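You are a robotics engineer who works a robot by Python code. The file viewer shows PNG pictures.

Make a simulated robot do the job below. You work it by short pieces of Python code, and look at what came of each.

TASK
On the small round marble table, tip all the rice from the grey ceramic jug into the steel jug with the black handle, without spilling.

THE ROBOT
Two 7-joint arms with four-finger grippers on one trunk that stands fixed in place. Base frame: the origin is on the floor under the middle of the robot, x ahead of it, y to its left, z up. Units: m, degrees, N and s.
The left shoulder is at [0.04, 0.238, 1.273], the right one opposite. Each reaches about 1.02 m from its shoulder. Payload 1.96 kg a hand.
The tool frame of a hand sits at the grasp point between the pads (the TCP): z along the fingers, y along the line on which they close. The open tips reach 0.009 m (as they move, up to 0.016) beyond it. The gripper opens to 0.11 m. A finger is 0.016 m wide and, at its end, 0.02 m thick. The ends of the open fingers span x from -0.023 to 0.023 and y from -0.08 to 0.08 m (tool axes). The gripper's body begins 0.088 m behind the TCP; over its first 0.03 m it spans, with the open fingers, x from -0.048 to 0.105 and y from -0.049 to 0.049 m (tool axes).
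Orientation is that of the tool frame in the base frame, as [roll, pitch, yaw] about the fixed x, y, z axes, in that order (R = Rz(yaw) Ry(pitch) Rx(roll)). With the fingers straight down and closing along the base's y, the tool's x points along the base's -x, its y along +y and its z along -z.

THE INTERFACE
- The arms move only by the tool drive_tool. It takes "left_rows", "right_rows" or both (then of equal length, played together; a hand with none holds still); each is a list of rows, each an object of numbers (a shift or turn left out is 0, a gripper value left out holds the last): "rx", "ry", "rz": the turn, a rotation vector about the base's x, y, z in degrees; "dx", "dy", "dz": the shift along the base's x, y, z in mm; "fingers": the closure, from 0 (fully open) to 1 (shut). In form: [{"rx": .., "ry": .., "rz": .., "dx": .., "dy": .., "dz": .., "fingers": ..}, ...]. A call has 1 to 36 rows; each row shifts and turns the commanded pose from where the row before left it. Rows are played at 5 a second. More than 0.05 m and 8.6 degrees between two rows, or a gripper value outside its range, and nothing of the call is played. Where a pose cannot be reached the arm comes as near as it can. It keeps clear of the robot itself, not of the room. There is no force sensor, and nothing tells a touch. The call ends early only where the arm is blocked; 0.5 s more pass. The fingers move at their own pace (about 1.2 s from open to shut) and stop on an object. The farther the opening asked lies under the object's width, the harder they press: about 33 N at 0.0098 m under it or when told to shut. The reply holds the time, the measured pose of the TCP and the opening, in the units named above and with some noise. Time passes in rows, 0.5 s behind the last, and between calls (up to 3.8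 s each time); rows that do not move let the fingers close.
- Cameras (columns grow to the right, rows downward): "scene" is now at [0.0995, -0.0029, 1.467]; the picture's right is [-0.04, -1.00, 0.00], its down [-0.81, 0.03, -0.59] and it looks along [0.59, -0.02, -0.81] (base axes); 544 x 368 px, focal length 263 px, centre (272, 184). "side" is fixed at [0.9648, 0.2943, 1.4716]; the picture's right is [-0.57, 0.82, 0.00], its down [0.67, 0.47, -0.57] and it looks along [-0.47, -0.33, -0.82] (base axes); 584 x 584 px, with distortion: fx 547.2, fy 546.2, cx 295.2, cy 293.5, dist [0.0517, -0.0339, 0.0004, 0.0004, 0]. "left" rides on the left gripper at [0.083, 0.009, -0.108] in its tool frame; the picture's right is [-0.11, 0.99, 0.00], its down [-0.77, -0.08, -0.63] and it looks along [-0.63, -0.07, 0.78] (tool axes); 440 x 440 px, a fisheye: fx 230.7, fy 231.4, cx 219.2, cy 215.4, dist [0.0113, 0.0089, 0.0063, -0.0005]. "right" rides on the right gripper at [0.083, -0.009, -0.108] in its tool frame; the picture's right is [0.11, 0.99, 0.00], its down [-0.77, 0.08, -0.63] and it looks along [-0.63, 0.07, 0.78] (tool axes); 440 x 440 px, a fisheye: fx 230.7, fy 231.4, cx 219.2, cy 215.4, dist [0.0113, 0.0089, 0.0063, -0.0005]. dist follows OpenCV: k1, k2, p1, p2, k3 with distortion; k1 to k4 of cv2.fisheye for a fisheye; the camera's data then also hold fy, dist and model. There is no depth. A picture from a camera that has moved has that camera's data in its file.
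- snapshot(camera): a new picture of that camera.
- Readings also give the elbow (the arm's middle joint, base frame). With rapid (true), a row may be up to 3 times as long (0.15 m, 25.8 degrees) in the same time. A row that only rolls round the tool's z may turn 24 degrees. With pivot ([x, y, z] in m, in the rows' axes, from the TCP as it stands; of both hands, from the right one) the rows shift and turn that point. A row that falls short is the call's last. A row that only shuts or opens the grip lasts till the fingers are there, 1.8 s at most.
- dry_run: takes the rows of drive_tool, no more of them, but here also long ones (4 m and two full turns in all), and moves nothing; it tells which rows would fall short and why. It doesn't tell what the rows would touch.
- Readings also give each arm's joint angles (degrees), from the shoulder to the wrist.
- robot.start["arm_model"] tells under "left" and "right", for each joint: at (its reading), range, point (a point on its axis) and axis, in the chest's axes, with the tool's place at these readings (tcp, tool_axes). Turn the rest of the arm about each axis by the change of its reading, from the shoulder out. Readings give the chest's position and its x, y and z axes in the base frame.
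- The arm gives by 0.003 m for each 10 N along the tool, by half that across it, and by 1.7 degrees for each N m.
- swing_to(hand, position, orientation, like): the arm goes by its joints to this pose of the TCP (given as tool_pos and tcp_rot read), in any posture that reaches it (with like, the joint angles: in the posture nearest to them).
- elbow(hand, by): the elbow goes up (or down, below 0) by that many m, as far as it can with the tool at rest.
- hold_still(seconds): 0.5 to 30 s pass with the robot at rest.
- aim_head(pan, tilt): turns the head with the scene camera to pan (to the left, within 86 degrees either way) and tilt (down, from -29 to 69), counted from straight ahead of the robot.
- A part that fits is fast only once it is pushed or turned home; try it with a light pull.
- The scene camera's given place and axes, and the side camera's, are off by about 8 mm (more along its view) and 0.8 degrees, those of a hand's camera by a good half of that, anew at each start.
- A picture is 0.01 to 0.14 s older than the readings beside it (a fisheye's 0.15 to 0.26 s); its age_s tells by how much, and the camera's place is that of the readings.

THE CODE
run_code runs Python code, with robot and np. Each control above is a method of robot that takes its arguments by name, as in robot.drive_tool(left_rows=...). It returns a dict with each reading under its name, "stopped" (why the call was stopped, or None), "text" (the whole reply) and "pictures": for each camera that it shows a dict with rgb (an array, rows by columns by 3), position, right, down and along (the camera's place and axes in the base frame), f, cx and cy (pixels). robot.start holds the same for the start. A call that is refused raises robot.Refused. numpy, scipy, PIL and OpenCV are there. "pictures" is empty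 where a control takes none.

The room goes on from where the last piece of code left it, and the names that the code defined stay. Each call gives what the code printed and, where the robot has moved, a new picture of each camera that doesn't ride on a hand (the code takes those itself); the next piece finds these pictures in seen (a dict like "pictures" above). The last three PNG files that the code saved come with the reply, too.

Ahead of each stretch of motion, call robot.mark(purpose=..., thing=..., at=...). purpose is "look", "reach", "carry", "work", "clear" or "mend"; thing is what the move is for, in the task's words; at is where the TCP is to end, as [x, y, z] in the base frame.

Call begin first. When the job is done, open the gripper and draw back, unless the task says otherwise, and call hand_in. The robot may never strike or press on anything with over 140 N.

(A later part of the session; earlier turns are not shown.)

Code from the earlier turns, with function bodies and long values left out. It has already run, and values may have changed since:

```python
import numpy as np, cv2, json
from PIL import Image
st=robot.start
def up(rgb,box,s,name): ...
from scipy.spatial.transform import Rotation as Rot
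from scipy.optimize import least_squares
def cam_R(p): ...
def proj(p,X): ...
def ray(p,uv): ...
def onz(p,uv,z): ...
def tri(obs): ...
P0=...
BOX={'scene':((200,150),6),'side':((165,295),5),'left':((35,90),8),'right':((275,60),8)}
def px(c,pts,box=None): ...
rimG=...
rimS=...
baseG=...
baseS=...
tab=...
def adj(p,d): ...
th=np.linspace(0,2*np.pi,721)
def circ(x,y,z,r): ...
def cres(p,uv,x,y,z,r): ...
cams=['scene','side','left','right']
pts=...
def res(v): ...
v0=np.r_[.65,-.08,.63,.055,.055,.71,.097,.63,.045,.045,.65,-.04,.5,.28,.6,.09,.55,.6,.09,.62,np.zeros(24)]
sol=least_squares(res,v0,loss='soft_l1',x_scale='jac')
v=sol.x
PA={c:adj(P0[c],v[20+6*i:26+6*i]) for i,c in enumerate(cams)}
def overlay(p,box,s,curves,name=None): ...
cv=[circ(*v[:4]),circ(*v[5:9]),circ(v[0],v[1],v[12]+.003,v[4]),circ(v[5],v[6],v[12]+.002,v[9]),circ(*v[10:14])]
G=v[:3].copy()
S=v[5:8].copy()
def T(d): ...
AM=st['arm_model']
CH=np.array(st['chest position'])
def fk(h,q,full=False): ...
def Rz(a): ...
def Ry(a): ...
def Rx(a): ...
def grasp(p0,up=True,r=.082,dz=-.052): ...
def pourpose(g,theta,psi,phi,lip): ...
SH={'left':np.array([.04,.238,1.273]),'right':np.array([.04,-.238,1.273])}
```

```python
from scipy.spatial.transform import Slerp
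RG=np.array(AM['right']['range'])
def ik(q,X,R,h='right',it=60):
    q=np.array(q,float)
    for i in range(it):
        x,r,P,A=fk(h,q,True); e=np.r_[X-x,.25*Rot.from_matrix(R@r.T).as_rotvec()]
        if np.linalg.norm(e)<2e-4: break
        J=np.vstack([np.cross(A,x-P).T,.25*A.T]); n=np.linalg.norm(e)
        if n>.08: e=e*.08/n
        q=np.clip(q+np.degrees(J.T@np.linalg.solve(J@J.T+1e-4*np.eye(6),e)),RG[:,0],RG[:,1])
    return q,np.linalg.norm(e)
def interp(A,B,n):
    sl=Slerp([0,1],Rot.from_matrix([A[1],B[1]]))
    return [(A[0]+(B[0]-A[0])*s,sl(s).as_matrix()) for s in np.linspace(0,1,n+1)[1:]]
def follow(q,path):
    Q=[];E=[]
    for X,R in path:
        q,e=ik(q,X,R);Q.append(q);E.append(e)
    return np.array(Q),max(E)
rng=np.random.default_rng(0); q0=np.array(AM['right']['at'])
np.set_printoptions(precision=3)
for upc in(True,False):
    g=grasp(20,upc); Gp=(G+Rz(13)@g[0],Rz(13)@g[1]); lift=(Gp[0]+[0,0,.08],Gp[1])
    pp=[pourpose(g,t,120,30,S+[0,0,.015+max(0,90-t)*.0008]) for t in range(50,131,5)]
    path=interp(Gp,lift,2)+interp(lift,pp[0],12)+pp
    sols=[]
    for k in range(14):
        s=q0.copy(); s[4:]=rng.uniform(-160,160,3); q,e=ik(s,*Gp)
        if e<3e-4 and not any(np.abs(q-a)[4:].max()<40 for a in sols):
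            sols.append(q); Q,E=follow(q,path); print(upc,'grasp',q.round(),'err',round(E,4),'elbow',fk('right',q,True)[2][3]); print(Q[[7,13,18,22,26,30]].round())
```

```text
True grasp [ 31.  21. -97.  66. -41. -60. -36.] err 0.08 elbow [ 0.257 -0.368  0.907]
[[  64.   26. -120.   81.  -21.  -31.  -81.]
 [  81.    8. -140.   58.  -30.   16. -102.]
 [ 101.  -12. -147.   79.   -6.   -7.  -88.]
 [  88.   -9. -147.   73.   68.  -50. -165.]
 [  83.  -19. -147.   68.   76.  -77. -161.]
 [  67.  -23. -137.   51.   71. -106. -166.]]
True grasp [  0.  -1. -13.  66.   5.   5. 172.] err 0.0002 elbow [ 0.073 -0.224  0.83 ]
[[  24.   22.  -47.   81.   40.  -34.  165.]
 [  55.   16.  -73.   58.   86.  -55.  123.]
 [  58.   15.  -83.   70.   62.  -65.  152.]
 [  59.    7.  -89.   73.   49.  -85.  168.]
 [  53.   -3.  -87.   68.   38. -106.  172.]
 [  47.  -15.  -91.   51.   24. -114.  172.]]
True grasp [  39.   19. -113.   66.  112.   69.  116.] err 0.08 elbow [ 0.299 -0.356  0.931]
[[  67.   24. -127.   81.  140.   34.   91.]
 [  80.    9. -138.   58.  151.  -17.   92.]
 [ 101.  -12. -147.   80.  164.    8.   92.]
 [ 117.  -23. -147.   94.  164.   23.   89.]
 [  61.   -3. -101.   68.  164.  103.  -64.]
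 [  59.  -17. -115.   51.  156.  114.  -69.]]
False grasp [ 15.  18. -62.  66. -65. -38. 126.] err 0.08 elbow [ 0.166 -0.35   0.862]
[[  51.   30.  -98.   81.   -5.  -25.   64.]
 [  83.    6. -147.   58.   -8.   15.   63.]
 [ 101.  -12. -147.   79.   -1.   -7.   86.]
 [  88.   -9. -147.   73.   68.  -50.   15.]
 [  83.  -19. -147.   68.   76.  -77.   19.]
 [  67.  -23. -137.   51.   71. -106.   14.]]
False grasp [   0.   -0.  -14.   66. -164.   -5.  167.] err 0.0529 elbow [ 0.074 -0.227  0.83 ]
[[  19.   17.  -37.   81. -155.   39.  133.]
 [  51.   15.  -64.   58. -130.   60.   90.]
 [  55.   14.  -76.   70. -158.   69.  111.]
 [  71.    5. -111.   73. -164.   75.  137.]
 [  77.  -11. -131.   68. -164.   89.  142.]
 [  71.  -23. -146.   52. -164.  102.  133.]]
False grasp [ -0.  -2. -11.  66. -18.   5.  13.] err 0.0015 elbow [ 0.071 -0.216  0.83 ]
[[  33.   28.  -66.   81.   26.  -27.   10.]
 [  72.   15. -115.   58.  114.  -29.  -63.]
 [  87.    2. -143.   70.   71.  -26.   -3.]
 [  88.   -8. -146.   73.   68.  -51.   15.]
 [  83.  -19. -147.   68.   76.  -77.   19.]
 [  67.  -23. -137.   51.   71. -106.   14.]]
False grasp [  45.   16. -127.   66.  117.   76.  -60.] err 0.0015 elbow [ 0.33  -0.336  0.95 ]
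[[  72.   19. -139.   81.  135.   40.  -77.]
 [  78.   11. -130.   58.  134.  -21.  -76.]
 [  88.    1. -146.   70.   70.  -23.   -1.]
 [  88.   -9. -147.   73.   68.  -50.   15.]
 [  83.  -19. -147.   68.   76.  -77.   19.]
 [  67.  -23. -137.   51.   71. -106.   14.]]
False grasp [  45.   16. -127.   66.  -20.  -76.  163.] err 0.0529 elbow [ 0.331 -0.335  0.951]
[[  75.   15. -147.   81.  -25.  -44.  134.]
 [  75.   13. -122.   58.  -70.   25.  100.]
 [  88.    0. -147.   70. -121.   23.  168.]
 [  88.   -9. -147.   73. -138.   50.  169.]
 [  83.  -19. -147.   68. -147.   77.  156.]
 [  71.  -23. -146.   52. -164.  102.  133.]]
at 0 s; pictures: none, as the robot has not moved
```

```python
def rod(a,t):
    K=np.array([[0,-a[2],a[1]],[a[2],0,-a[0]],[-a[1],a[0],0]]); t=np.asarray(t)[...,None,None]
    return np.eye(3)+np.sin(t)*K+(1-np.cos(t))*K@K
def sp1(a,u,w):
    u=u-(u@a)[...,None]*a; w=w-(w@a)[...,None]*a
    return np.arctan2(np.cross(u,w)@a,np.sum(u*w,-1))
def sp2(a1,a2,u,w,sg):
    d=a1@a2; al=(d*(u@a2)-w@a1)/(d*d-1); be=(d*(w@a1)-u@a2)/(d*d-1); c=np.cross(a1,a2)
    with np.errstate(invalid='ignore'): ga=sg*np.sqrt((np.sum(u*u,-1)-al**2-be**2-2*al*be*d)/(c@c))
    z=al[...,None]*a1+be[...,None]*a2+ga[...,None]*c
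    return sp1(a1,z,w),sp1(a2,u,z)
Q3=np.arange(-146,147,2.)
KIN={}
for h in AM:
    m=AM[h];A=np.array(m['axis']);A/=np.linalg.norm(A,axis=1)[:,None];P=np.array(m['point'])+CH;at=np.array(m['at'])
    e=np.arange(12,144,.1); W=(rod(A[3],np.radians(e-at[3]))@(P[5]-P[3]))+P[3]-P[1]
    Rt=np.array(m['tool_axes']).T
    KIN[h]=(A,P,at,e,W,np.linalg.norm(W,axis=1),Rt,Rt.T@(P[5]-np.array(m['tcp'])-CH))
def aik(h,X,R,br):
    A,P,at,e,W,D,Rt,wo=KIN[h]; w=X+R@wo-P[1]; d=np.linalg.norm(w)
    if d>D[0]: return np.full((len(Q3),7),np.nan)
    i=np.argmin(abs(D-d)); R3=rod(A[2],np.radians(Q3-at[2])); u=R3@W[i]; ww=np.tile(w*D[i]/d,(len(Q3),1))
    c=[sp2(A[0],A[1],u,ww,s) for s in(1,-1)]
    wr=lambda x:(x+180)%360-180
    k=[abs(wr(np.degrees(a[1])+at[1])) for a in c]; s=k[0]<k[1]
    t1=np.where(s,c[0][0],c[1][0]);t2=np.where(s,c[0][1],c[1][1]); t4=np.radians(e[i]-at[3])
    Ra=rod(A[0],t1)@rod(A[1],t2)@R3@rod(A[3],t4); M=Ra.transpose(0,2,1)@(R@Rt.T)
    c=[sp2(A[4],A[5],np.tile(A[6],(len(Q3),1)),M@A[6],s) for s in(1,-1)]
    s=wr(np.degrees(c[0][1])+at[5])*br>0
    t5=np.where(s,c[0][0],c[1][0]);t6=np.where(s,c[0][1],c[1][1])
    N=(rod(A[4],t5)@rod(A[5],t6)).transpose(0,2,1)@M; t7=sp1(A[6],np.tile(A[5],(len(Q3),1)),N@A[5])
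    return wr(np.degrees(np.c_[t1,t2,np.radians(Q3-at[2]),np.full(len(Q3),t4),t5,t6,t7])+at)
def marg(Q):
    m=np.minimum(Q-RG[:,0],RG[:,1]-Q); m=np.c_[m,abs(Q[:,5])-10]; return np.nan_to_num(m.min(1),nan=-99)
def bestpath(h,path,br):
    Qs=[aik(h,X,R,br) for X,R in path]; sc=marg(Qs[0]); back=[]
    for a,b in zip(Qs[:-1],Qs[1:]):
        dd=np.nan_to_num(abs(a[:,None]-b[None]).max(2),nan=999)
        c=np.where(dd<22,np.minimum(sc[:,None],marg(b)[None])-1e-3*dd,-99); back.append(c.argmax(0)); sc=c.max(0)
    i=sc.argmax(); s=sc[i]; idx=[i]
    for b in back[::-1]: idx.append(b[idx[-1]])
    return s,np.array([Q[i] for Q,i in zip(Qs,idx[::-1])])
print(aik('right',*fk('right',q0),-1)[17])
def design(p0,upc,phi,psi):
    g=grasp(p0,upc); Gp=(G+Rz(13)@g[0],Rz(13)@g[1]); lift=(Gp[0]+[0,0,.06],Gp[1])
    pp=[pourpose(g,t,psi,phi,S+[0,0,.015+max(0,90-t)*.0008]) for t in range(65,131,5)]
    return [Gp]+interp(Gp,lift,2)+interp(lift,pp[0],14)+pp[1:]
for h in('right','left'):
  for upc,p0 in((True,15),(True,30),(False,38)):
    for phi in(10,20,30,45,60,75):
        r=max((round(bestpath(h,design(p0,upc,phi,psi),br)[0],1),psi,br) for psi in range(60,141,15) for br in(1,-1))
        if r[0]>-50: print(h,upc,p0,phi,r)
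```

```text
[  95.675   41.201 -112.      85.9    120.672  -85.697   67.902]
right True 15 20 (np.float64(9.0), 135, -1)
right True 15 30 (np.float64(9.0), 135, -1)
right True 15 45 (np.float64(12.3), 120, -1)
right True 15 60 (np.float64(18.1), 120, -1)
right True 15 75 (np.float64(29.8), 120, 1)
right True 30 10 (np.float64(-1.3), 135, -1)
right True 30 20 (np.float64(8.6), 135, -1)
right True 30 30 (np.float64(9.9), 135, -1)
right True 30 45 (np.float64(10.9), 135, -1)
right True 30 60 (np.float64(19.0), 135, -1)
right True 30 75 (np.float64(26.4), 135, -1)
right False 38 20 (np.float64(4.1), 135, -1)
right False 38 30 (np.float64(11.4), 135, -1)
right False 38 45 (np.float64(19.0), 135, -1)
right False 38 60 (np.float64(23.4), 135, -1)
right False 38 75 (np.float64(23.9), 135, -1)
left True 30 10 (np.float64(6.9), 105, -1)
left True 30 20 (np.float64(6.9), 120, -1)
left True 30 30 (np.float64(6.9), 120, -1)
left True 30 45 (np.float64(6.9), 105, -1)
left True 30 60 (np.float64(6.9), 120, -1)
left True 30 75 (np.float64(6.8), 135, -1)
left False 38 10 (np.float64(10.4), 105, -1)
left False 38 20 (np.float64(10.4), 90, -1)
left False 38 30 (np.float64(10.3), 120, -1)
left False 38 45 (np.float64(10.3), 135, 1)
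left False 38 60 (np.float64(10.3), 135, 1)
left False 38 75 (np.float64(10.3), 135, 1)
at 0 s; pictures: none, as the robot has not moved
```

```python
for a in((15,True,30,135),(15,True,45,120),(15,True,60,120)):
    s,Q=bestpath('right',design(*a),-1); print(a,s); print(Q[::3].round())
def pose(r,h='right'): return np.array(r[h+'_tool_pos']),Rot.from_euler('xyz',r[h+'_tcp_rot'],degrees=True).as_matrix()
def rows_of(A,path,fing=None):
    out=[]
    for i,B in enumerate(path):
        d=(B[0]-A[0])*1000; r=Rot.from_matrix(B[1]@A[1].T).as_rotvec(degrees=True)
        o=dict(zip(('dx','dy','dz','rx','ry','rz'),[float(round(x,3)) for x in(*d,*r)]))
        if fing is not None: o['fingers']=float(fing[i] if np.ndim(fing) else fing)
        out.append(o); A=B
    return out
S0=pose(st)
def dry(A,path):
    try: return robot.dry_run(right_rows=rows_of(A,path))
    except robot.Refused as e: return {'text':'REFUSED '+str(e)}
d=design(15,True,45,120); pre=(d[0][0]-.08*d[0][1][:,2],d[0][1])
r=dry(S0,[pre,d[0],d[2]]+d[4::2]); print(r)
```

```text
(15, True, 30, 135) 8.997784517853146
[[  1. -13.  12.  61. 121. -25.  50.]
 [ -2. -13.   8.  78.  78. -25.  90.]
 [  4. -10.   6.  79.  61. -42. 101.]
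 [ 13.  -2.  -6.  77.  56. -54. 109.]
 [ 26.   3. -18.  71.  58. -67. 109.]
 [ 40.   3. -28.  58.  62. -78. 102.]
 [ 42.   3. -38.  63.  54. -80. 107.]
 [ 40.   4. -50.  72.  39. -81. 120.]
 [ 41.   4. -62.  77.  26. -87. 132.]
 [ 42.   1. -74.  76.  15. -94. 143.]]
(15, True, 45, 120) 12.283966855694848
[[  15.   17.  -64.   61.  -76.  -43.  -40.]
 [  17.   24.  -64.   78.  -57.  -40.  -67.]
 [  28.   27.  -76.   81.  -40.  -38.  -89.]
 [  41.   28.  -88.   83.  -20.  -36. -112.]
 [  55.   26. -102.   82.   -0.  -35. -132.]
 [  71.   19. -120.   79.   18.  -31. -146.]
 [  76.   13. -126.   80.   29.  -43. -153.]
 [  75.    7. -126.   82.   35.  -64. -154.]
 [  72.    1. -126.   81.   41.  -84. -155.]
 [  68.   -6. -126.   75.   44. -100. -158.]]
(15, True, 60, 120) 18.10615042445979
[[  27.   20.  -90.   61.  -54.  -59.  -31.]
 [  25.   26.  -80.   77.  -49.  -53.  -55.]
 [  32.   26.  -86.   79.  -42.  -49.  -74.]
 [  40.   26.  -92.   81.  -32.  -46.  -94.]
 [  48.   25.  -98.   81.  -20.  -44. -115.]
 [  59.   22. -110.   80.   -7.  -43. -128.]
 [  62.   18. -114.   82.    3.  -54. -140.]
 [  63.   13. -118.   82.    9.  -71. -144.]
 [  63.    6. -122.   81.   16.  -86. -147.]
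 [  62.   -0. -126.   76.   21.  -99. -150.]]
{'stopped': None, 'text': 'every row is in reach', 'every row is in reach': '', 'pictures': {}}
at 0 s; pictures: scene, side
```

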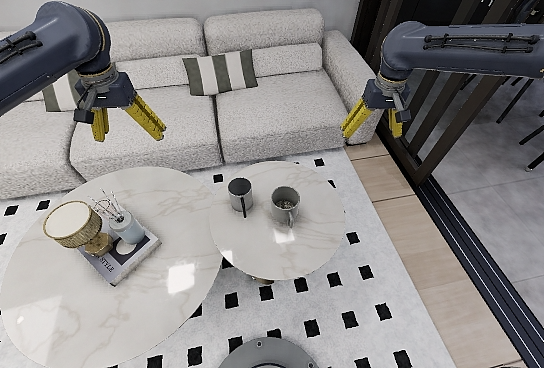

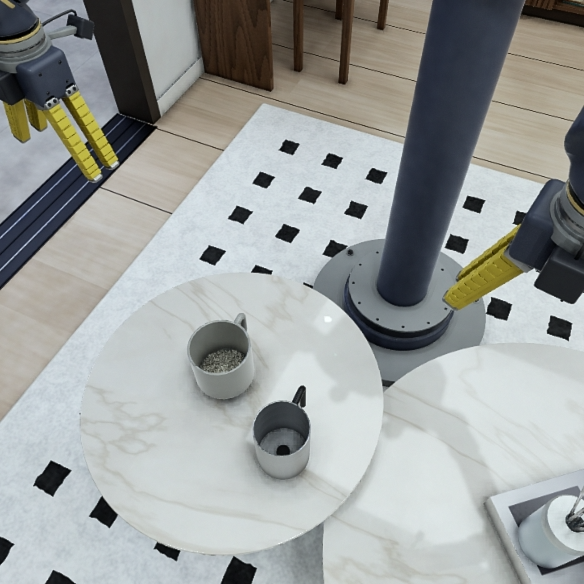

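```python
print(rows_of(S0,[pre]))
for phi in(20,30,35,45):
  for psi in(90,105,120,135):
    d=design(15,True,phi,psi)
    r=dry(S0,[pre,d[0],d[2]]+d[4::2]); print(phi,psi,r['text'][:260].replace('\n',' | '))
```

```text
[{'dx': -157.642, 'dy': 185.208, 'dz': -364.368, 'rx': 102.966, 'ry': 11.823, 'rz': -134.458}]
20 90 right hand would fall short: row 14, 15, 16 (row 14: the arm would meet the robot's body; short by 0.024 m and 10.0 degrees; no clear posture reaches the last pose from here)
20 105 right hand would fall short: row 15, 16 (row 15: the arm would meet the robot's body; short by 0.026 m and 10.0 degrees; no clear posture reaches the last pose from here; it does with the tool turned by [26.0, 13.0, 8.0] degrees about the base axes)
20 120 every row is in reach
20 135 every row is in reach
30 90 right hand would fall short: row 14, 15, 16 (row 14: the arm would meet the robot's body; short by 0.022 m and 10.0 degrees; no clear posture reaches the last pose from here; it does with the tool turned by [26.0, 9.0, 12.0] degrees about the base axes)
30 105 right hand would fall short: row 15, 16 (row 15: the arm would meet the robot's body; short by 0.017 m and 7.0 degrees; no clear posture reaches the last pose from here; it does with the tool turned by [11.0, 7.0, 6.0] degrees about the base axes)
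30 120 every row is in reach
30 135 every row is in reach
35 90 right hand would fall short: row 14, 15, 16 (row 14: the arm would meet the robot's body; short by 0.022 m and 10.0 degrees; no clear posture reaches the last pose from here; it does with the tool turned by [25.0, 10.0, 14.0] degrees about the base axes)
35 105 right hand would fall short: row 15, 16 (row 15: the arm would meet the robot's body; short by 0.005 m and 2.0 degrees; no clear posture reaches the last pose from here; it does with the tool turned by [11.0, 8.0, 7.0] degrees about the base axes)
35 120 every row is in reach
35 135 every row is in reach
45 90 right hand would fall short: row 16 (row 16: the arm would meet the robot's body; short by 0.016 m and 8.0 degrees; no clear posture reaches the last pose from here; it does with the tool turned by [21.0, 12.0, 17.0] degrees about the base axes)
45 105 right hand would fall short: row 16 (row 16: the arm would meet the robot's body; short by 0.016 m and 7.0 degrees; another posture of the arm reaches the last pose)
45 120 every row is in reach
45 135 every row is in reach
at 0 s; pictures: scene, side
```

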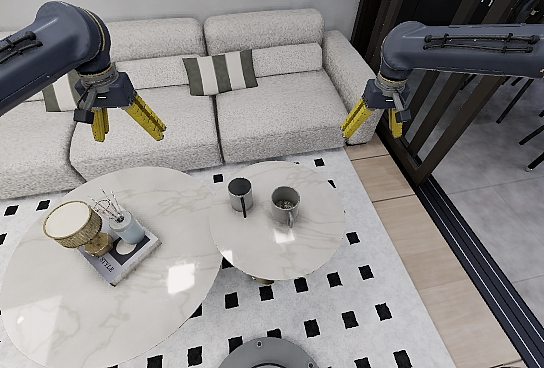

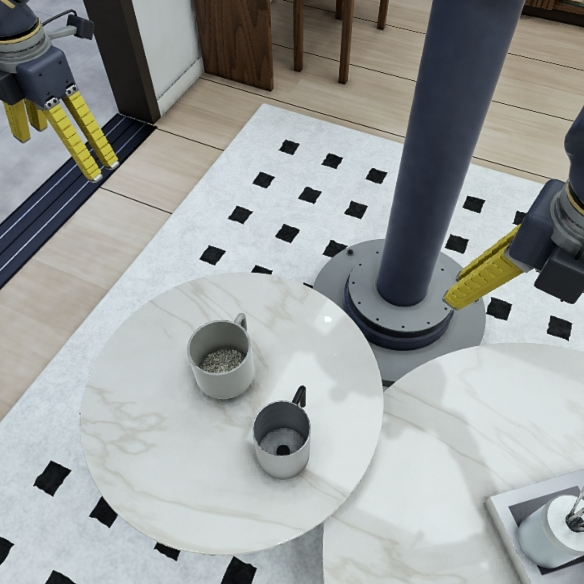

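```python
def ease(n,a=.2):
    t=(np.arange(n)+.5)/n; w=np.minimum(1,np.minimum(t,1-t)/a); w=np.sin(w*np.pi/2); return np.cumsum(w)/w.sum()
g=grasp(15,True,r=.079,dz=-.048); Gp=(G+Rz(13)@g[0],Rz(13)@g[1]); pre=(Gp[0]-.075*Gp[1][:,2],Gp[1])
n=26; s=ease(n,.18); sl=Slerp([0,1],Rot.from_matrix([S0[1],pre[1]]))
B=[S0[0],S0[0]+[-.07,.02,-.13],pre[0]+[-.035,-.02,.10],pre[0]]
def bez(B,u): return (1-u)**3*B[0]+3*u*(1-u)**2*B[1]+3*u*u*(1-u)*B[2]+u**3*B[3]
path=[(bez(B,u),sl(min(1,u)).as_matrix()) for u in s]
rows=rows_of(S0,path,np.clip((s-.2)/.6,0,1)*.55)
print(max(np.linalg.norm([r['rx'],r['ry'],r['rz']]) for r in rows),max(np.linalg.norm([r['dx'],r['dy'],r['dz']]) for r in rows))
# clearance of finger ends and body corners
hp=np.array([[x,y,.012] for x in(-.023,.023) for y in(-.08,.08)]+[[x,y,z] for x in(-.048,.105) for y in(-.049,.049) for z in(-.088,-.118)])
print([round((X+hp@R.T)[:,2].min(),3) for X,R in path[14:]],[round(np.linalg.norm((X+hp@R.T)[:,:2]-G[:2],axis=1).min(),3) for X,R in path[14:]])
t=robot.dry_run(right_rows=rows)['text']; print(t)
if t.startswith('every'):
    robot.mark(purpose='reach',thing='grey ceramic jug',at=[float(x) for x in Gp[0]])
    r=robot.drive_tool(right_rows=rows); print(r['text']); CMD=path[-1]
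    p1=robot.snapshot(camera='right')['pictures']['right']
    overlay(p1,(0,0,440,440),2,[circ(*v[:4]),circ(*v[5:9])],'a.png'); print(pre[0])
```

```text
7.502156223380049 22.26680322812415
[np.float64(0.678), np.float64(0.664), np.float64(0.65), np.float64(0.638), np.float64(0.626), np.float64(0.616), np.float64(0.606), np.float64(0.597), np.float64(0.59), np.float64(0.584), np.float64(0.581), np.float64(0.58)] [np.float64(0.113), np.float64(0.116), np.float64(0.12), np.float64(0.125), np.float64(0.13), np.float64(0.135), np.float64(0.141), np.float64(0.146), np.float64(0.15), np.float64(0.153), np.float64(0.155), np.float64(0.156)]
every row is in reach
t: 5.7
left_tool_pos: [0.6085, 0.3158, 1.0203]
left_tcp_rot: [-180.0, 0.0, 179.9]
left_opening: 0.1104
left_joint angles: [71.7, 46.8, -66.1, 97.5, 123.9, -127.0, 92.1]
left_elbow: [0.3511, 0.5351, 1.1825]
right_tool_pos: [0.5052, -0.1203, 0.6035]
right_tcp_rot: [179.6, -75.0, 13.4]
right_opening: 0.0509
right_joint angles: [-8.5, 5.1, -19.2, 75.8, 32.2, 12.1, 145.7]
right_elbow: [0.0039, -0.2657, 0.8322]
right joints allow a turn about the tool's z of: [60.0, -230.0]
chest position: [0.0004, 0.0004, 1.2723]
chest axes: [[1.0, 0.0, 0.0], [0.0, 1.0, -0.0001], [0.0, 0.0001, 1.0]]
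head pan, tilt: [-2.1, 53.8]
[ 0.505 -0.121  0.605]
at 6 s; pictures: scene, side, a.png
```

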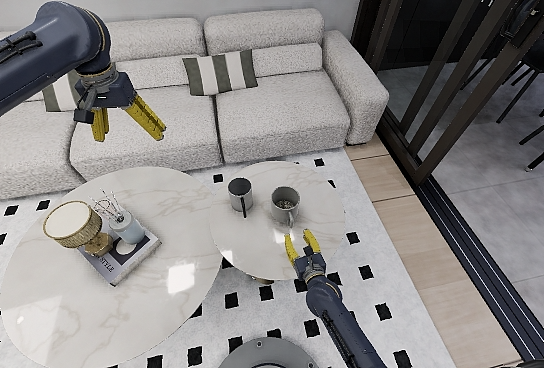

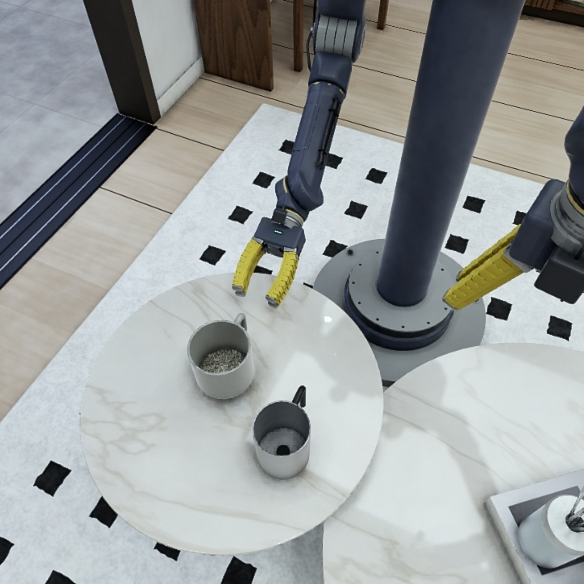

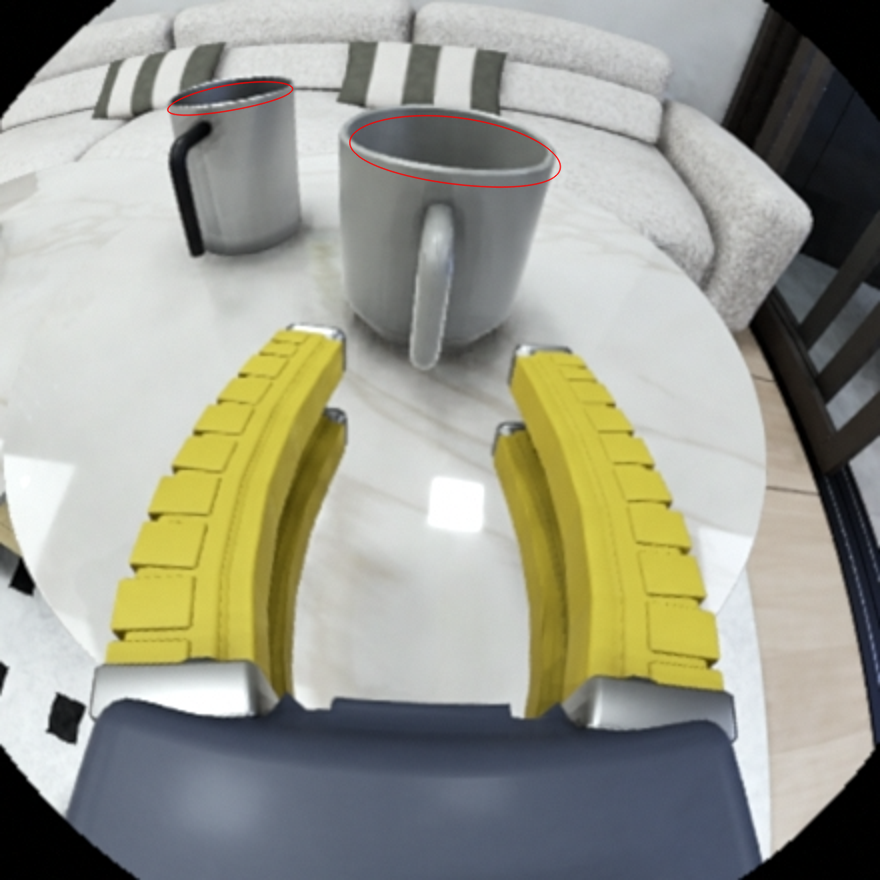

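```python
r1=r; sd1=seen['side']; sc1=seen['scene']
up(p1['rgb'],(150,40,300,240),6,'a.png')
up(sd1['rgb'],(205,205,325,345),8,'b.png')
up(p1['rgb'],(70,25,170,140),8,'c.png')
print({k:x for k,x in p1.items() if k!='rgb'})
```

```text
{'position': array([ 0.422, -0.13 ,  0.712]), 'right': array([ 0.254, -0.962,  0.104]), 'down': array([-0.768, -0.266, -0.582]), 'along': array([ 0.587,  0.068, -0.807]), 'f': 230.7, 'cx': 219.2, 'cy': 215.4, 'fy': 231.4, 'dist': array([ 0.011,  0.009,  0.006, -0.001]), 'model': 'fisheye', 'age_s': 0.232}
at 6 s; pictures: a.png, b.png, c.png
```

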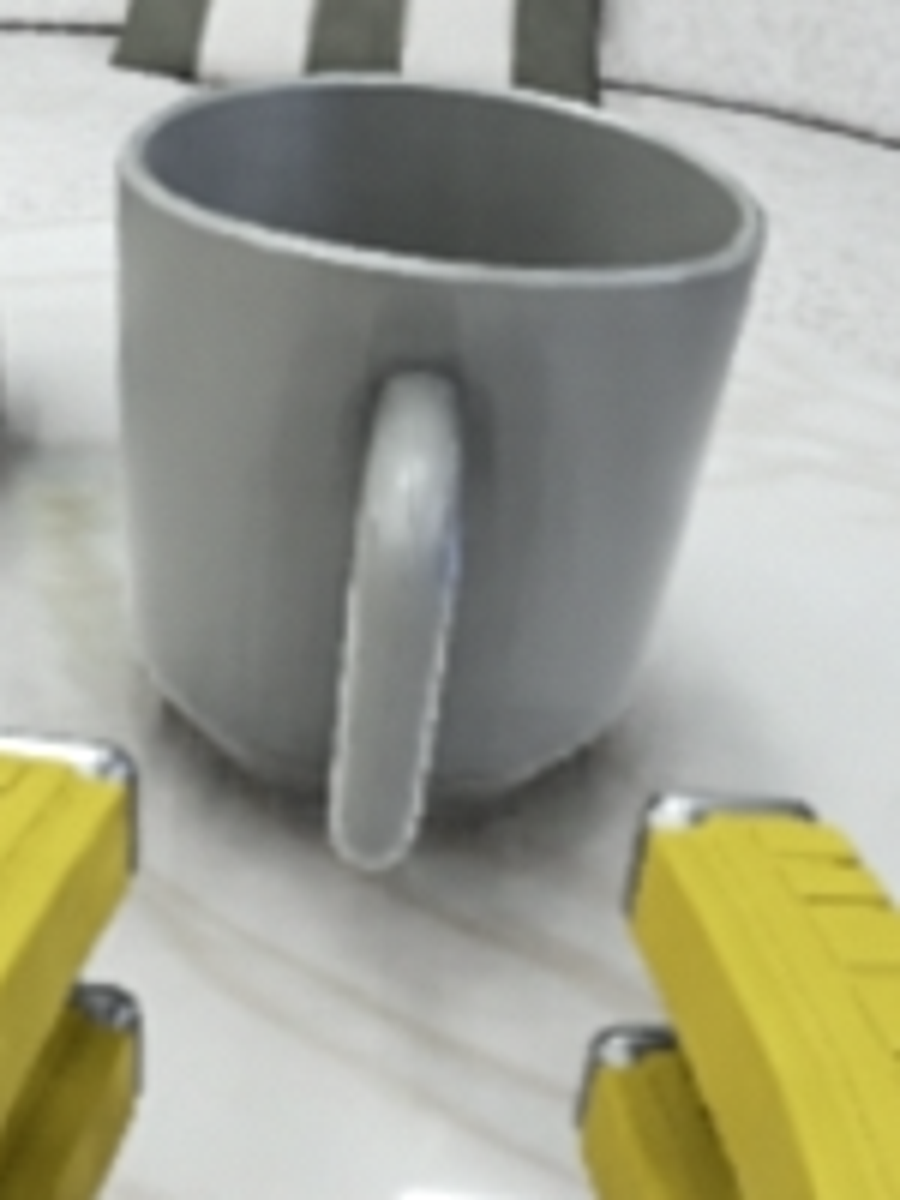

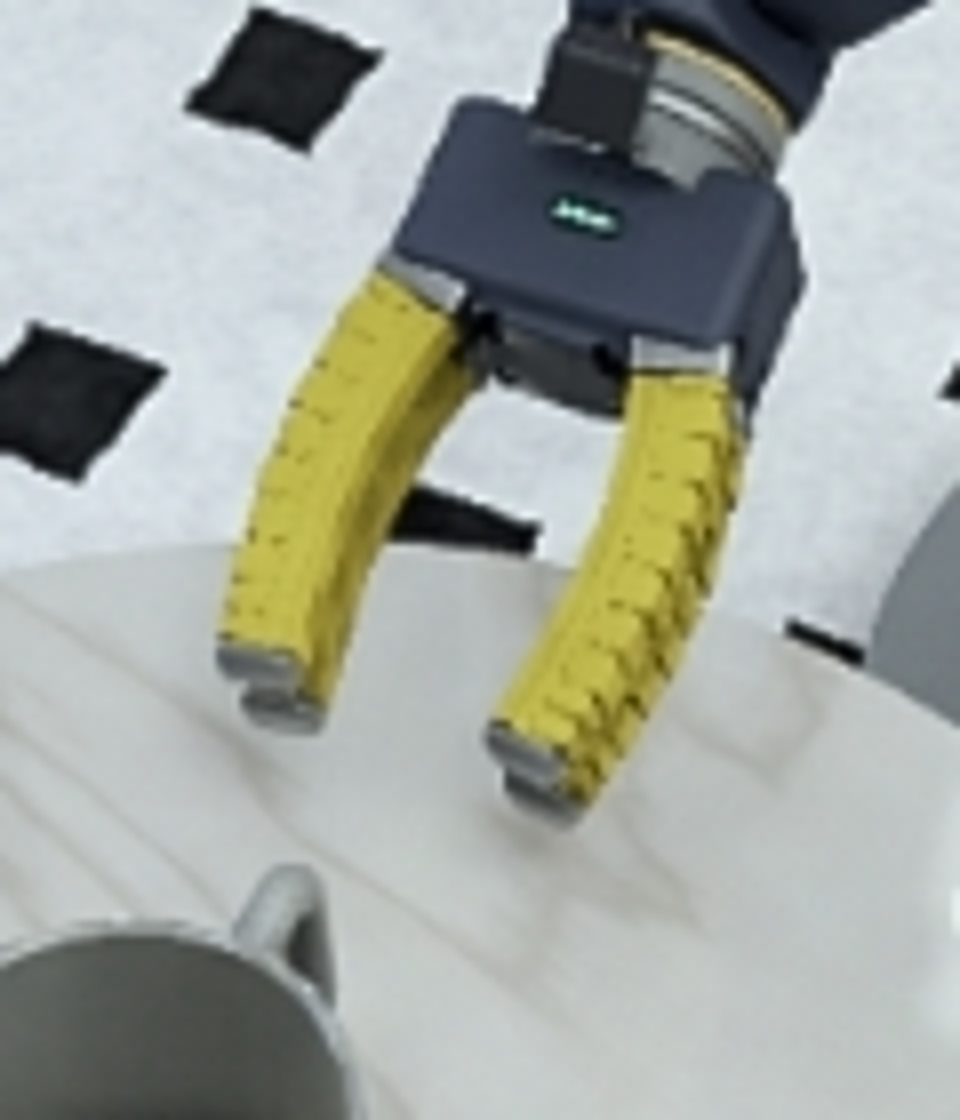

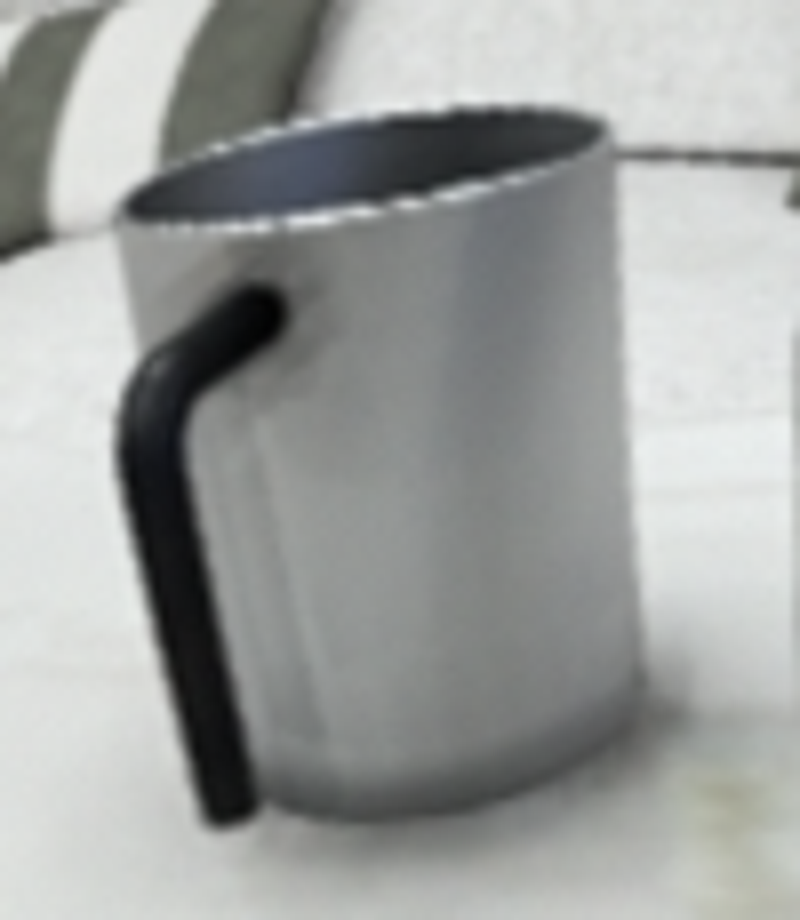

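```python
T0=pose(st); T1=pose(r1); TL=pose(st,'left')
def adjh(p,Rt,d):
    return adj(p,np.r_[Rt@d[:3],Rt@d[3:]])
bA=((150,40),6); bC=((70,25),8); bB=((205,205),8)
rimG1=px('right',[(130,170),(200,97),(370,80),(560,104),(690,160),(755,228),(690,270),(560,276),(400,266),(250,232),(170,203)],bA)
rimS1=px('right',[(120,215),(200,158),(330,122),(480,106),(570,108),(610,130),(520,177),(400,203),(260,224),(170,225)],bC)
baseS1=px('right',[(300,815),(400,820),(520,790),(610,745)],bC)
tab1=np.array([(765,460),(735,330),(660,245),(742,580),(3,455),(35,590),(90,655),(60,178)])/2-.5
tipsH=px('right',[(128,750),(652,797),(132,992),(598,1030)],bA)
tipsS=px('side',[(260,662),(282,712),(527,750),(543,802)],bB)
barH=px('right',[(416,400),(409,500),(400,600),(390,700),(376,830)],bA)
def res2(v):
    g=v[0:5]; s=v[5:10]; t=v[10:14]; r=[]; C={}
    for i,c in enumerate(cams):
        d=v[20+6*i:26+6*i]; p=adj(P0[c],d) if i<2 else adjh(P0[c],(TL,T0)[i-2][1],d); k=1 if i<2 else .55; C[c]=p
        r+=list(d[:3]/(.005*k)*.5)+list(d[3:]/(.5*k)*.5)
        r+=list(cres(p,px(c,rimG[c]),*g[:4]))+list(cres(p,px(c,rimS[c]),*s[:4]))
        r+=list(.7*cres(p,px(c,baseS[c]),s[0],s[1],t[2]+.002,s[4]))
        r+=list(.5*cres(p,tab[c],*t))
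        for j,n in enumerate(pts):
            if c in pts[n]: r+=list(.6*(proj(p,v[14+3*j:17+3*j])[0]-px(c,pts[n][c])))
    p=adjh(p1,T1[1],v[38:44]); C['p1']=p
    r+=list(cres(p,rimG1,*g[:4]))+list(cres(p,rimS1,*s[:4]))+list(.7*cres(p,baseS1,s[0],s[1],t[2]+.002,s[4]))+list(.3*cres(p,tab1,*t))
    r+=list(.5*(proj(p,v[14:17])[0]-px('right',(228,812),bC)))
    yi,zt=v[44:46]
    r+=list(.5*(proj(p,T1[0]+np.array([[.022,-yi,zt-.001],[.022,yi,zt-.001],[-.008,-yi,zt-.001],[-.008,yi,zt-.001]])@T1[1].T)-tipsH).ravel())
    yc=yi+.009
    r+=list(.7*(proj(C['side'],T1[0]+np.array([[.015,yc,zt+.001],[-.015,yc,zt+.001],[.015,-yc,zt+.001],[-.015,-yc,zt+.001]])@T1[1].T)-tipsS).ravel())
    r+=[(yi-.024)/.004,(zt-.013)/.003,(g[4]-.05)]
    res2.C=C
    return np.array(r)
w0=np.r_[v[:20],np.zeros(24),.024,.013]
w=least_squares(res2,w0,loss='soft_l1',x_scale='jac').x; e=res2(w); PB=res2.C
np.set_printoptions(precision=4)
print(w[:5],w[5:10],w[10:14],w[14:20],w[20:44].reshape(4,6),w[44:],np.std(e),e[-21:].round(1),sep='\n')
G=w[:3].copy(); S=w[5:8].copy(); ZT=w[12]
for n,d in {'topcorner':{'left':(140,200),'right':(385,130),'side':(382,108),'p1':(408,510)},
            'botcorner':{'left':(218,155),'right':(303,120),'p1':(376,825)},
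            'toproot':{'left':(172,280),'right':(385,260),'p1':(417,405)},
            'botroot':{'left':(270,215),'right':(293,215)}}.items():
    X,e=tri([(PB[c],px(c,u) if c!='p1' else px('right',u,bA)) for c,u in d.items()]); ww=X[:2]-G[:2]; print(n,X,e,np.hypot(*ww).round(4),np.degrees(np.arctan2(ww[1],ww[0])).round(1),'tool',T1[1].T@(X-T1[0]))
print('jug centre in tool',T1[1].T@(G-T1[0]))
# finger inner edge (top face x=.023) in tool frame
def onx(p,T,uv,x):
    d=ray(p,uv)@T[1]; o=T[1].T@(p['position']-T[0]); return o+d*((x-o[0])/d[:,0])[:,None]
print(onx(PB['p1'],T1,np.array([(342,342),(312,385),(283,440),(262,510),(252,590),(253,655)])/2-.5,.023))
print(onx(PB['p1'],T1,np.array([(517,358),(545,405),(570,460),(586,530),(592,610),(590,672)])/2-.5,.023))
overlay(PB['p1'],(70,25,300,240),4,[circ(*w[:4]),circ(*w[5:9]),circ(w[0],w[1],ZT,.042),circ(w[5],w[6],ZT+.002,w[9])],'a.png');
```

```text
[ 0.6548 -0.0867  0.6393  0.0526  0.05  ]
[0.7118 0.0875 0.6399 0.0444 0.0447]
[ 0.6665 -0.0583  0.5194  0.2803]
[0.628  0.072  0.5488 0.6297 0.0712 0.6208]
[[ 0.0059 -0.003  -0.0014 -0.5751 -0.422  -0.1359]
 [-0.0011 -0.0047 -0.0032  0.0264  0.0166 -0.044 ]
 [-0.0044 -0.0006  0.0012 -0.2338 -0.3584 -0.0501]
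 [ 0.0018  0.0049 -0.004   0.0484 -0.1487 -0.0582]]
[0.026  0.0099]
0.9350075707882799
[ 0.1  0.4  0.2 -0.3  0.  -0.1  0.1 -0.1  0.   0.1 -0.2  0.2 -0.  -0.2 -0.1  0.4  0.  -0.4  0.5 -1.   0. ]
topcorner [ 0.572  -0.1048  0.6155] [array([-0.3,  0.5]), array([0.6, 1.1]), array([ 0.4, -0.8]), array([-0.1,  3.2])] 0.0847 -167.7 tool [ 0.0293 -0.      0.0632]
botcorner [ 0.5717 -0.1069  0.5619] [array([0.5, 0.3]), array([ 0.4, -0.8]), array([ 1.6, -0.3])] 0.0854 -166.4 tool [-0.0226  0.0018  0.0763]
toproot [ 0.601  -0.0989  0.6186] [array([0.3, 0.5]), array([ 0.4, -0.7]), array([1. , 0.1])] 0.0551 -167.2 tool [0.04   0.0008 0.0909]
botroot [ 0.5996 -0.1009  0.5538] [array([0.2, 0.6]), array([ 0.1, -0.8])] 0.057 -165.6 tool [-0.0231  0.0023  0.1059]
jug centre in tool [0.0743 0.001  0.1388]
[[ 0.023  -0.0246 -0.0009]
 [ 0.023  -0.0279 -0.0229]
 [ 0.023  -0.0295 -0.0433]
 [ 0.023  -0.0285 -0.0621]
 [ 0.023  -0.0259 -0.0781]
 [ 0.023  -0.0232 -0.0887]]
[[ 0.023   0.0243 -0.0006]
 [ 0.023   0.0284 -0.0224]
 [ 0.023   0.0306 -0.0419]
 [ 0.023   0.0298 -0.061 ]
 [ 0.023   0.0273 -0.0778]
 [ 0.023   0.025  -0.0885]]
at 6 s; pictures: a.png
```

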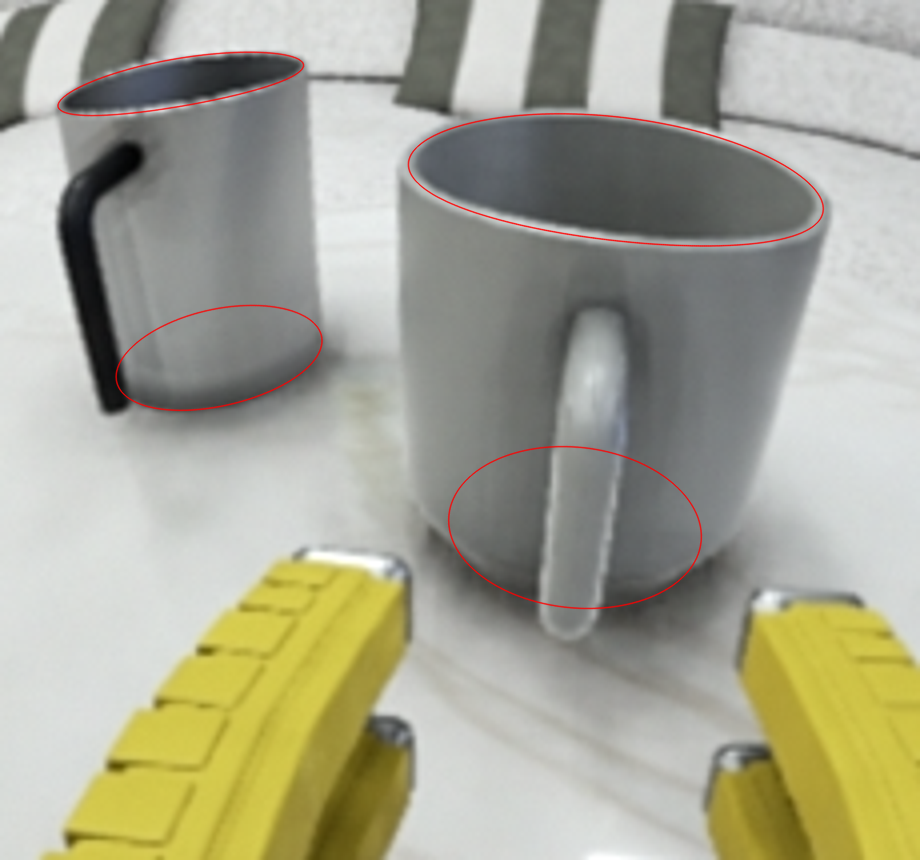

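```python
e=res2(w); print([(i,round(x,1)) for i,x in enumerate(e) if abs(x)>1.5])
YAW=13.
def toplane(p,uv):
    n=Rz(YAW)[:,1]; d=ray(p,uv); X=p['position']+d*(((G-p['position'])@n)/(d@n))[:,None]
    Y=(X-G)@Rz(YAW); return np.c_[-Y[:,0],X[:,2]]
def rect(p,s=8000):
    rr_,zz=np.meshgrid(np.arange(.11,.04,-1/s),np.arange(.645,.53,-1/s))
    X=G*[1,1,0]+np.c_[-rr_.ravel(),0*zz.ravel(),zz.ravel()]@Rz(YAW).T
    uv=proj(p,X).astype(np.float32).reshape(*rr_.shape,2)
    im=cv2.remap(p['rgb'],uv[...,0],uv[...,1],cv2.INTER_CUBIC)
    for a in np.arange(.05,.11,.01): x=int((.11-a)*s); cv2.line(im,(x,0),(x,im.shape[0]),(255,0,0),1); cv2.putText(im,'%.2f'%a,(x+2,14),0,.5,(255,0,0))
    for a in np.arange(.54,.645,.01): y=int((.645-a)*s); cv2.line(im,(0,y),(im.shape[1],y),(255,0,0),1); cv2.putText(im,'%.2f'%a,(2,y-2),0,.5,(255,0,0))
    return im
Image.fromarray(np.hstack([rect(PB[c]) for c in('left','right','side')])).save('a.png')
```

```text
[(60, np.float64(-4.2)), (167, np.float64(-11.1))]
at 6 s; pictures: a.png
```

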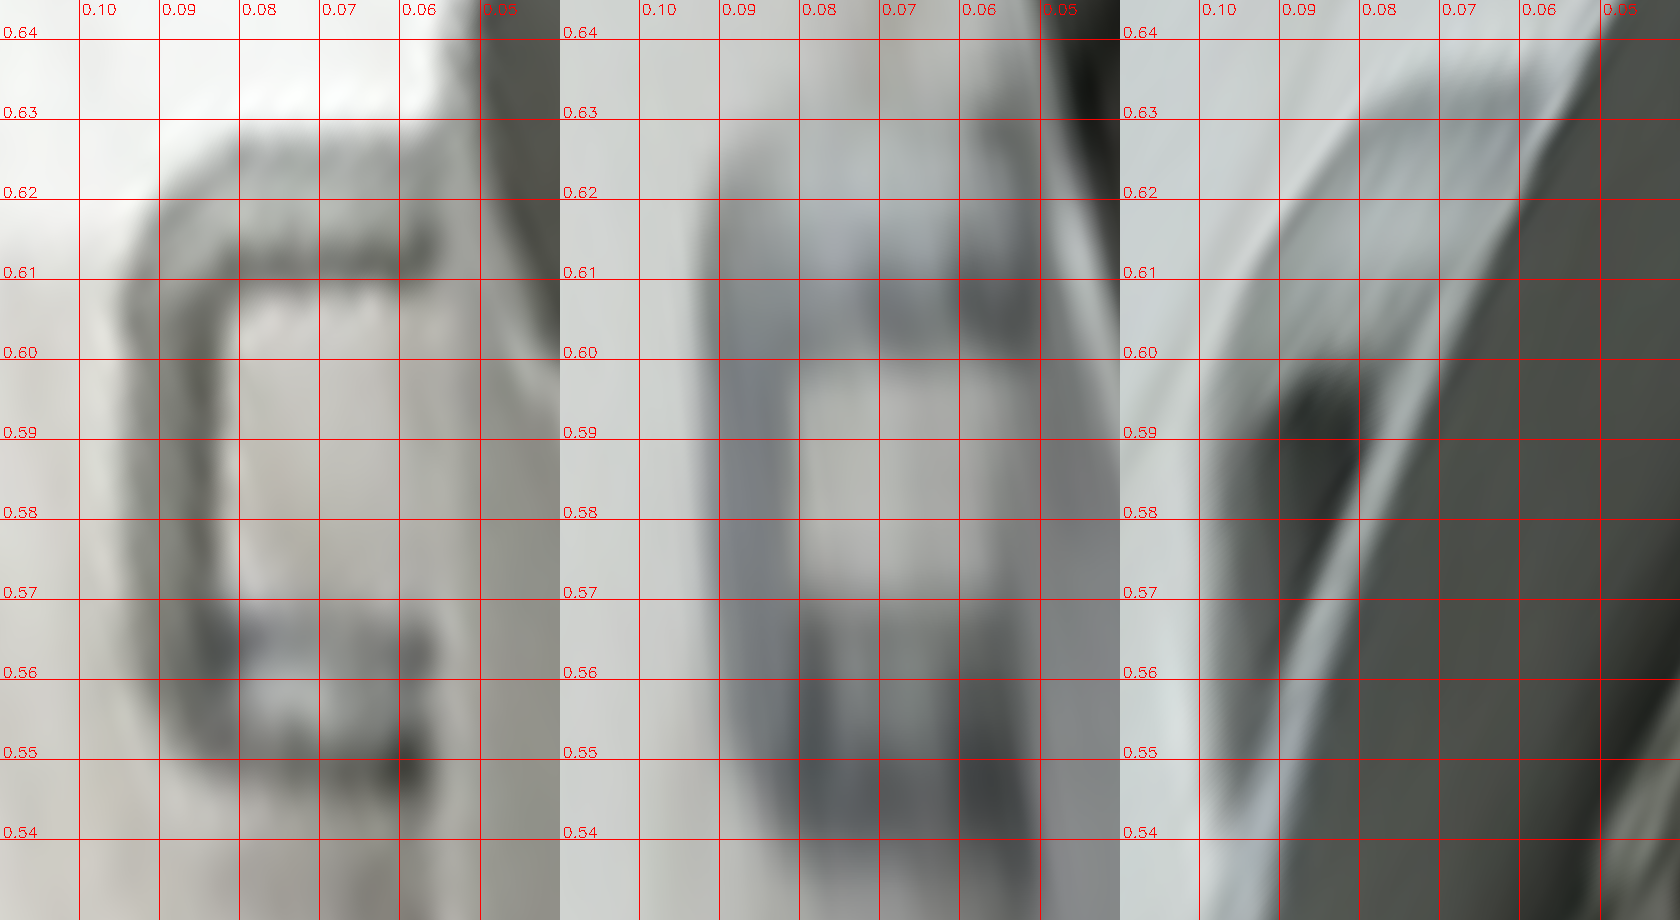

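```python
g=grasp(35,True,r=.0795,dz=.605-G[2]); Gp=(G+Rz(YAW)@g[0],Rz(YAW)@g[1]); print(Gp[0])
def design2(phi,psi,tmax=130):
    lift=(Gp[0]+[0,0,.06],Gp[1])
    pp=[pourpose(g,t,psi,phi,S+[0,0,.015+max(0,90-t)*.0008]) for t in range(65,tmax+1,5)]
    return [Gp]+interp(Gp,lift,2)+interp(lift,pp[0],14)+pp[1:]
for phi in(10,15,20,25,35):
  for psi in(120,130,140,150):
    d=design2(phi,psi)
    t=dry(CMD,[d[0],d[2]]+d[4::2]+[d[-1]])['text']; print(phi,psi,t[:200].replace('\n',' | '),[round(bestpath('right',d,b)[0]) for b in(1,-1)])
```

```text
[ 0.5773 -0.1046  0.605 ]
10 120 right hand would fall short: row 5, 6, 7, 8, 9, 10, 11, 12, 13, 14, 15, 16 (row 5: joint 3, 5 at its end (1 is at the shoulder); short by 0.035 m and 16.0 degrees; no clear posture reaches the last po [-99, -99]
10 130 right hand would fall short: row 5, 6, 7, 8, 9, 10, 11, 12, 13, 14, 15, 16 (row 5: joint 3, 5 at its end (1 is at the shoulder); short by 0.031 m and 15.0 degrees; no clear posture reaches the last po [-99, -99]
10 140 right hand would fall short: row 5, 6, 7, 8, 9, 10, 11, 12, 13, 14, 15, 16 (row 5: joint 3, 5 at its end (1 is at the shoulder); short by 0.026 m and 12.0 degrees; no clear posture reaches the last po [-11, 0]
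10 150 right hand would fall short: row 5, 6, 7, 8, 9 (row 5: joint 3, 5 at its end (1 is at the shoulder); short by 0.014 m and 7.0 degrees; no clear posture reaches the last pose from here; it does with th [-13, 8]
15 120 right hand would fall short: row 5, 6, 7, 8, 9, 10, 11, 12, 13, 14, 15, 16 (row 5: joint 3, 5 at its end (1 is at the shoulder); short by 0.032 m and 15.0 degrees; no clear posture reaches the last po [-99, -99]
15 130 right hand would fall short: row 5, 6, 7, 8, 9, 10, 11, 12, 13, 14, 15, 16 (row 5: joint 3, 5 at its end (1 is at the shoulder); short by 0.025 m and 11.0 degrees; no clear posture reaches the last po [-99, -99]
15 140 right hand would fall short: row 5, 6, 7, 8, 9, 10, 11, 12, 13, 14, 15, 16 (row 5: joint 3, 5 at its end (1 is at the shoulder); short by 0.019 m and 9.0 degrees; no clear posture reaches the last pos [-11, 6]
15 150 right hand would fall short: row 6, 7, 8, 9 (row 6: joint 3, 5 at its end (1 is at the shoulder); short by 0.04 m and 20.0 degrees; another posture of the arm reaches the last pose) [-13, 8]
20 120 right hand would fall short: row 5, 6, 7, 8, 9, 10, 11, 12, 13, 14, 15, 16 (row 5: joint 3, 5 at its end (1 is at the shoulder); short by 0.026 m and 11.0 degrees; no clear posture reaches the last po [-99, -99]
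20 130 right hand would fall short: row 5, 6, 7, 8, 9, 10, 11, 12, 13, 14, 15, 16 (row 5: joint 3, 5 at its end (1 is at the shoulder); short by 0.019 m and 8.0 degrees; no clear posture reaches the last pos [-7, -2]
20 140 right hand would fall short: row 5, 6, 7, 8, 9, 10, 11, 12, 13, 14, 15, 16 (row 5: joint 3, 5 at its end (1 is at the shoulder); short by 0.008 m and 3.0 degrees; no clear posture reaches the last pos [-10, 8]
20 150 right hand would fall short: row 6, 7, 8, 9, 10, 11, 12, 13, 14, 15, 16 (row 6: joint 3, 5 at its end (1 is at the shoulder); short by 0.032 m and 15.0 degrees; another posture of the arm reaches the  [-13, 8]
25 120 right hand would fall short: row 5, 6, 7, 8, 9, 10, 11, 12, 13, 14, 15, 16 (row 5: joint 3, 5 at its end (1 is at the shoulder); short by 0.024 m and 11.0 degrees; no clear posture reaches the last po [-99, -99]
25 130 right hand would fall short: row 5, 6, 7, 8, 9, 10, 11, 12, 13, 14, 15, 16 (row 5: joint 3, 5 at its end (1 is at the shoulder); short by 0.016 m and 7.0 degrees; no clear posture reaches the last pos [-7, 3]
25 140 right hand would fall short: row 6, 7, 8, 9, 10, 11, 12, 13, 14, 15, 16 (row 6: joint 3, 5 at its end (1 is at the shoulder); short by 0.036 m and 17.0 degrees; no clear posture reaches the last pose  [-10, 8]
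25 150 right hand would fall short: row 6, 7, 8, 9, 10, 11, 12, 13, 14, 15, 16 (row 6: joint 3, 5 at its end (1 is at the shoulder); short by 0.02 m and 9.0 degrees; another posture of the arm reaches the la [-14, 8]
35 120 right hand would fall short: row 5, 6, 7, 8, 9, 10, 11, 12, 13, 14, 15, 16 (row 5: joint 3, 5 at its end (1 is at the shoulder); short by 0.015 m and 6.0 degrees; no clear posture reaches the last pos [-2, -3]
35 130 right hand would fall short: row 6, 7, 8, 9, 10, 11, 12, 13, 14, 15, 16 (row 6: joint 3, 5 at its end (1 is at the shoulder); short by 0.032 m and 14.0 degrees; no clear posture reaches the last pose  [-5, 8]
35 140 right hand would fall short: row 6, 7, 8, 9, 10, 11, 12, 13, 14, 15, 16 (row 6: joint 3, 5 at its end (1 is at the shoulder); short by 0.018 m and 8.0 degrees; another posture of the arm reaches the l [-10, 8]
35 150 right hand would fall short: row 7, 8, 9, 10, 11, 12, 13, 14, 15 (row 7: joint 3, 5 at its end (1 is at the shoulder); short by 0.024 m and 11.0 degrees; another posture of the arm reaches the last po [-15, 8]
at 6 s; pictures: scene, side
```

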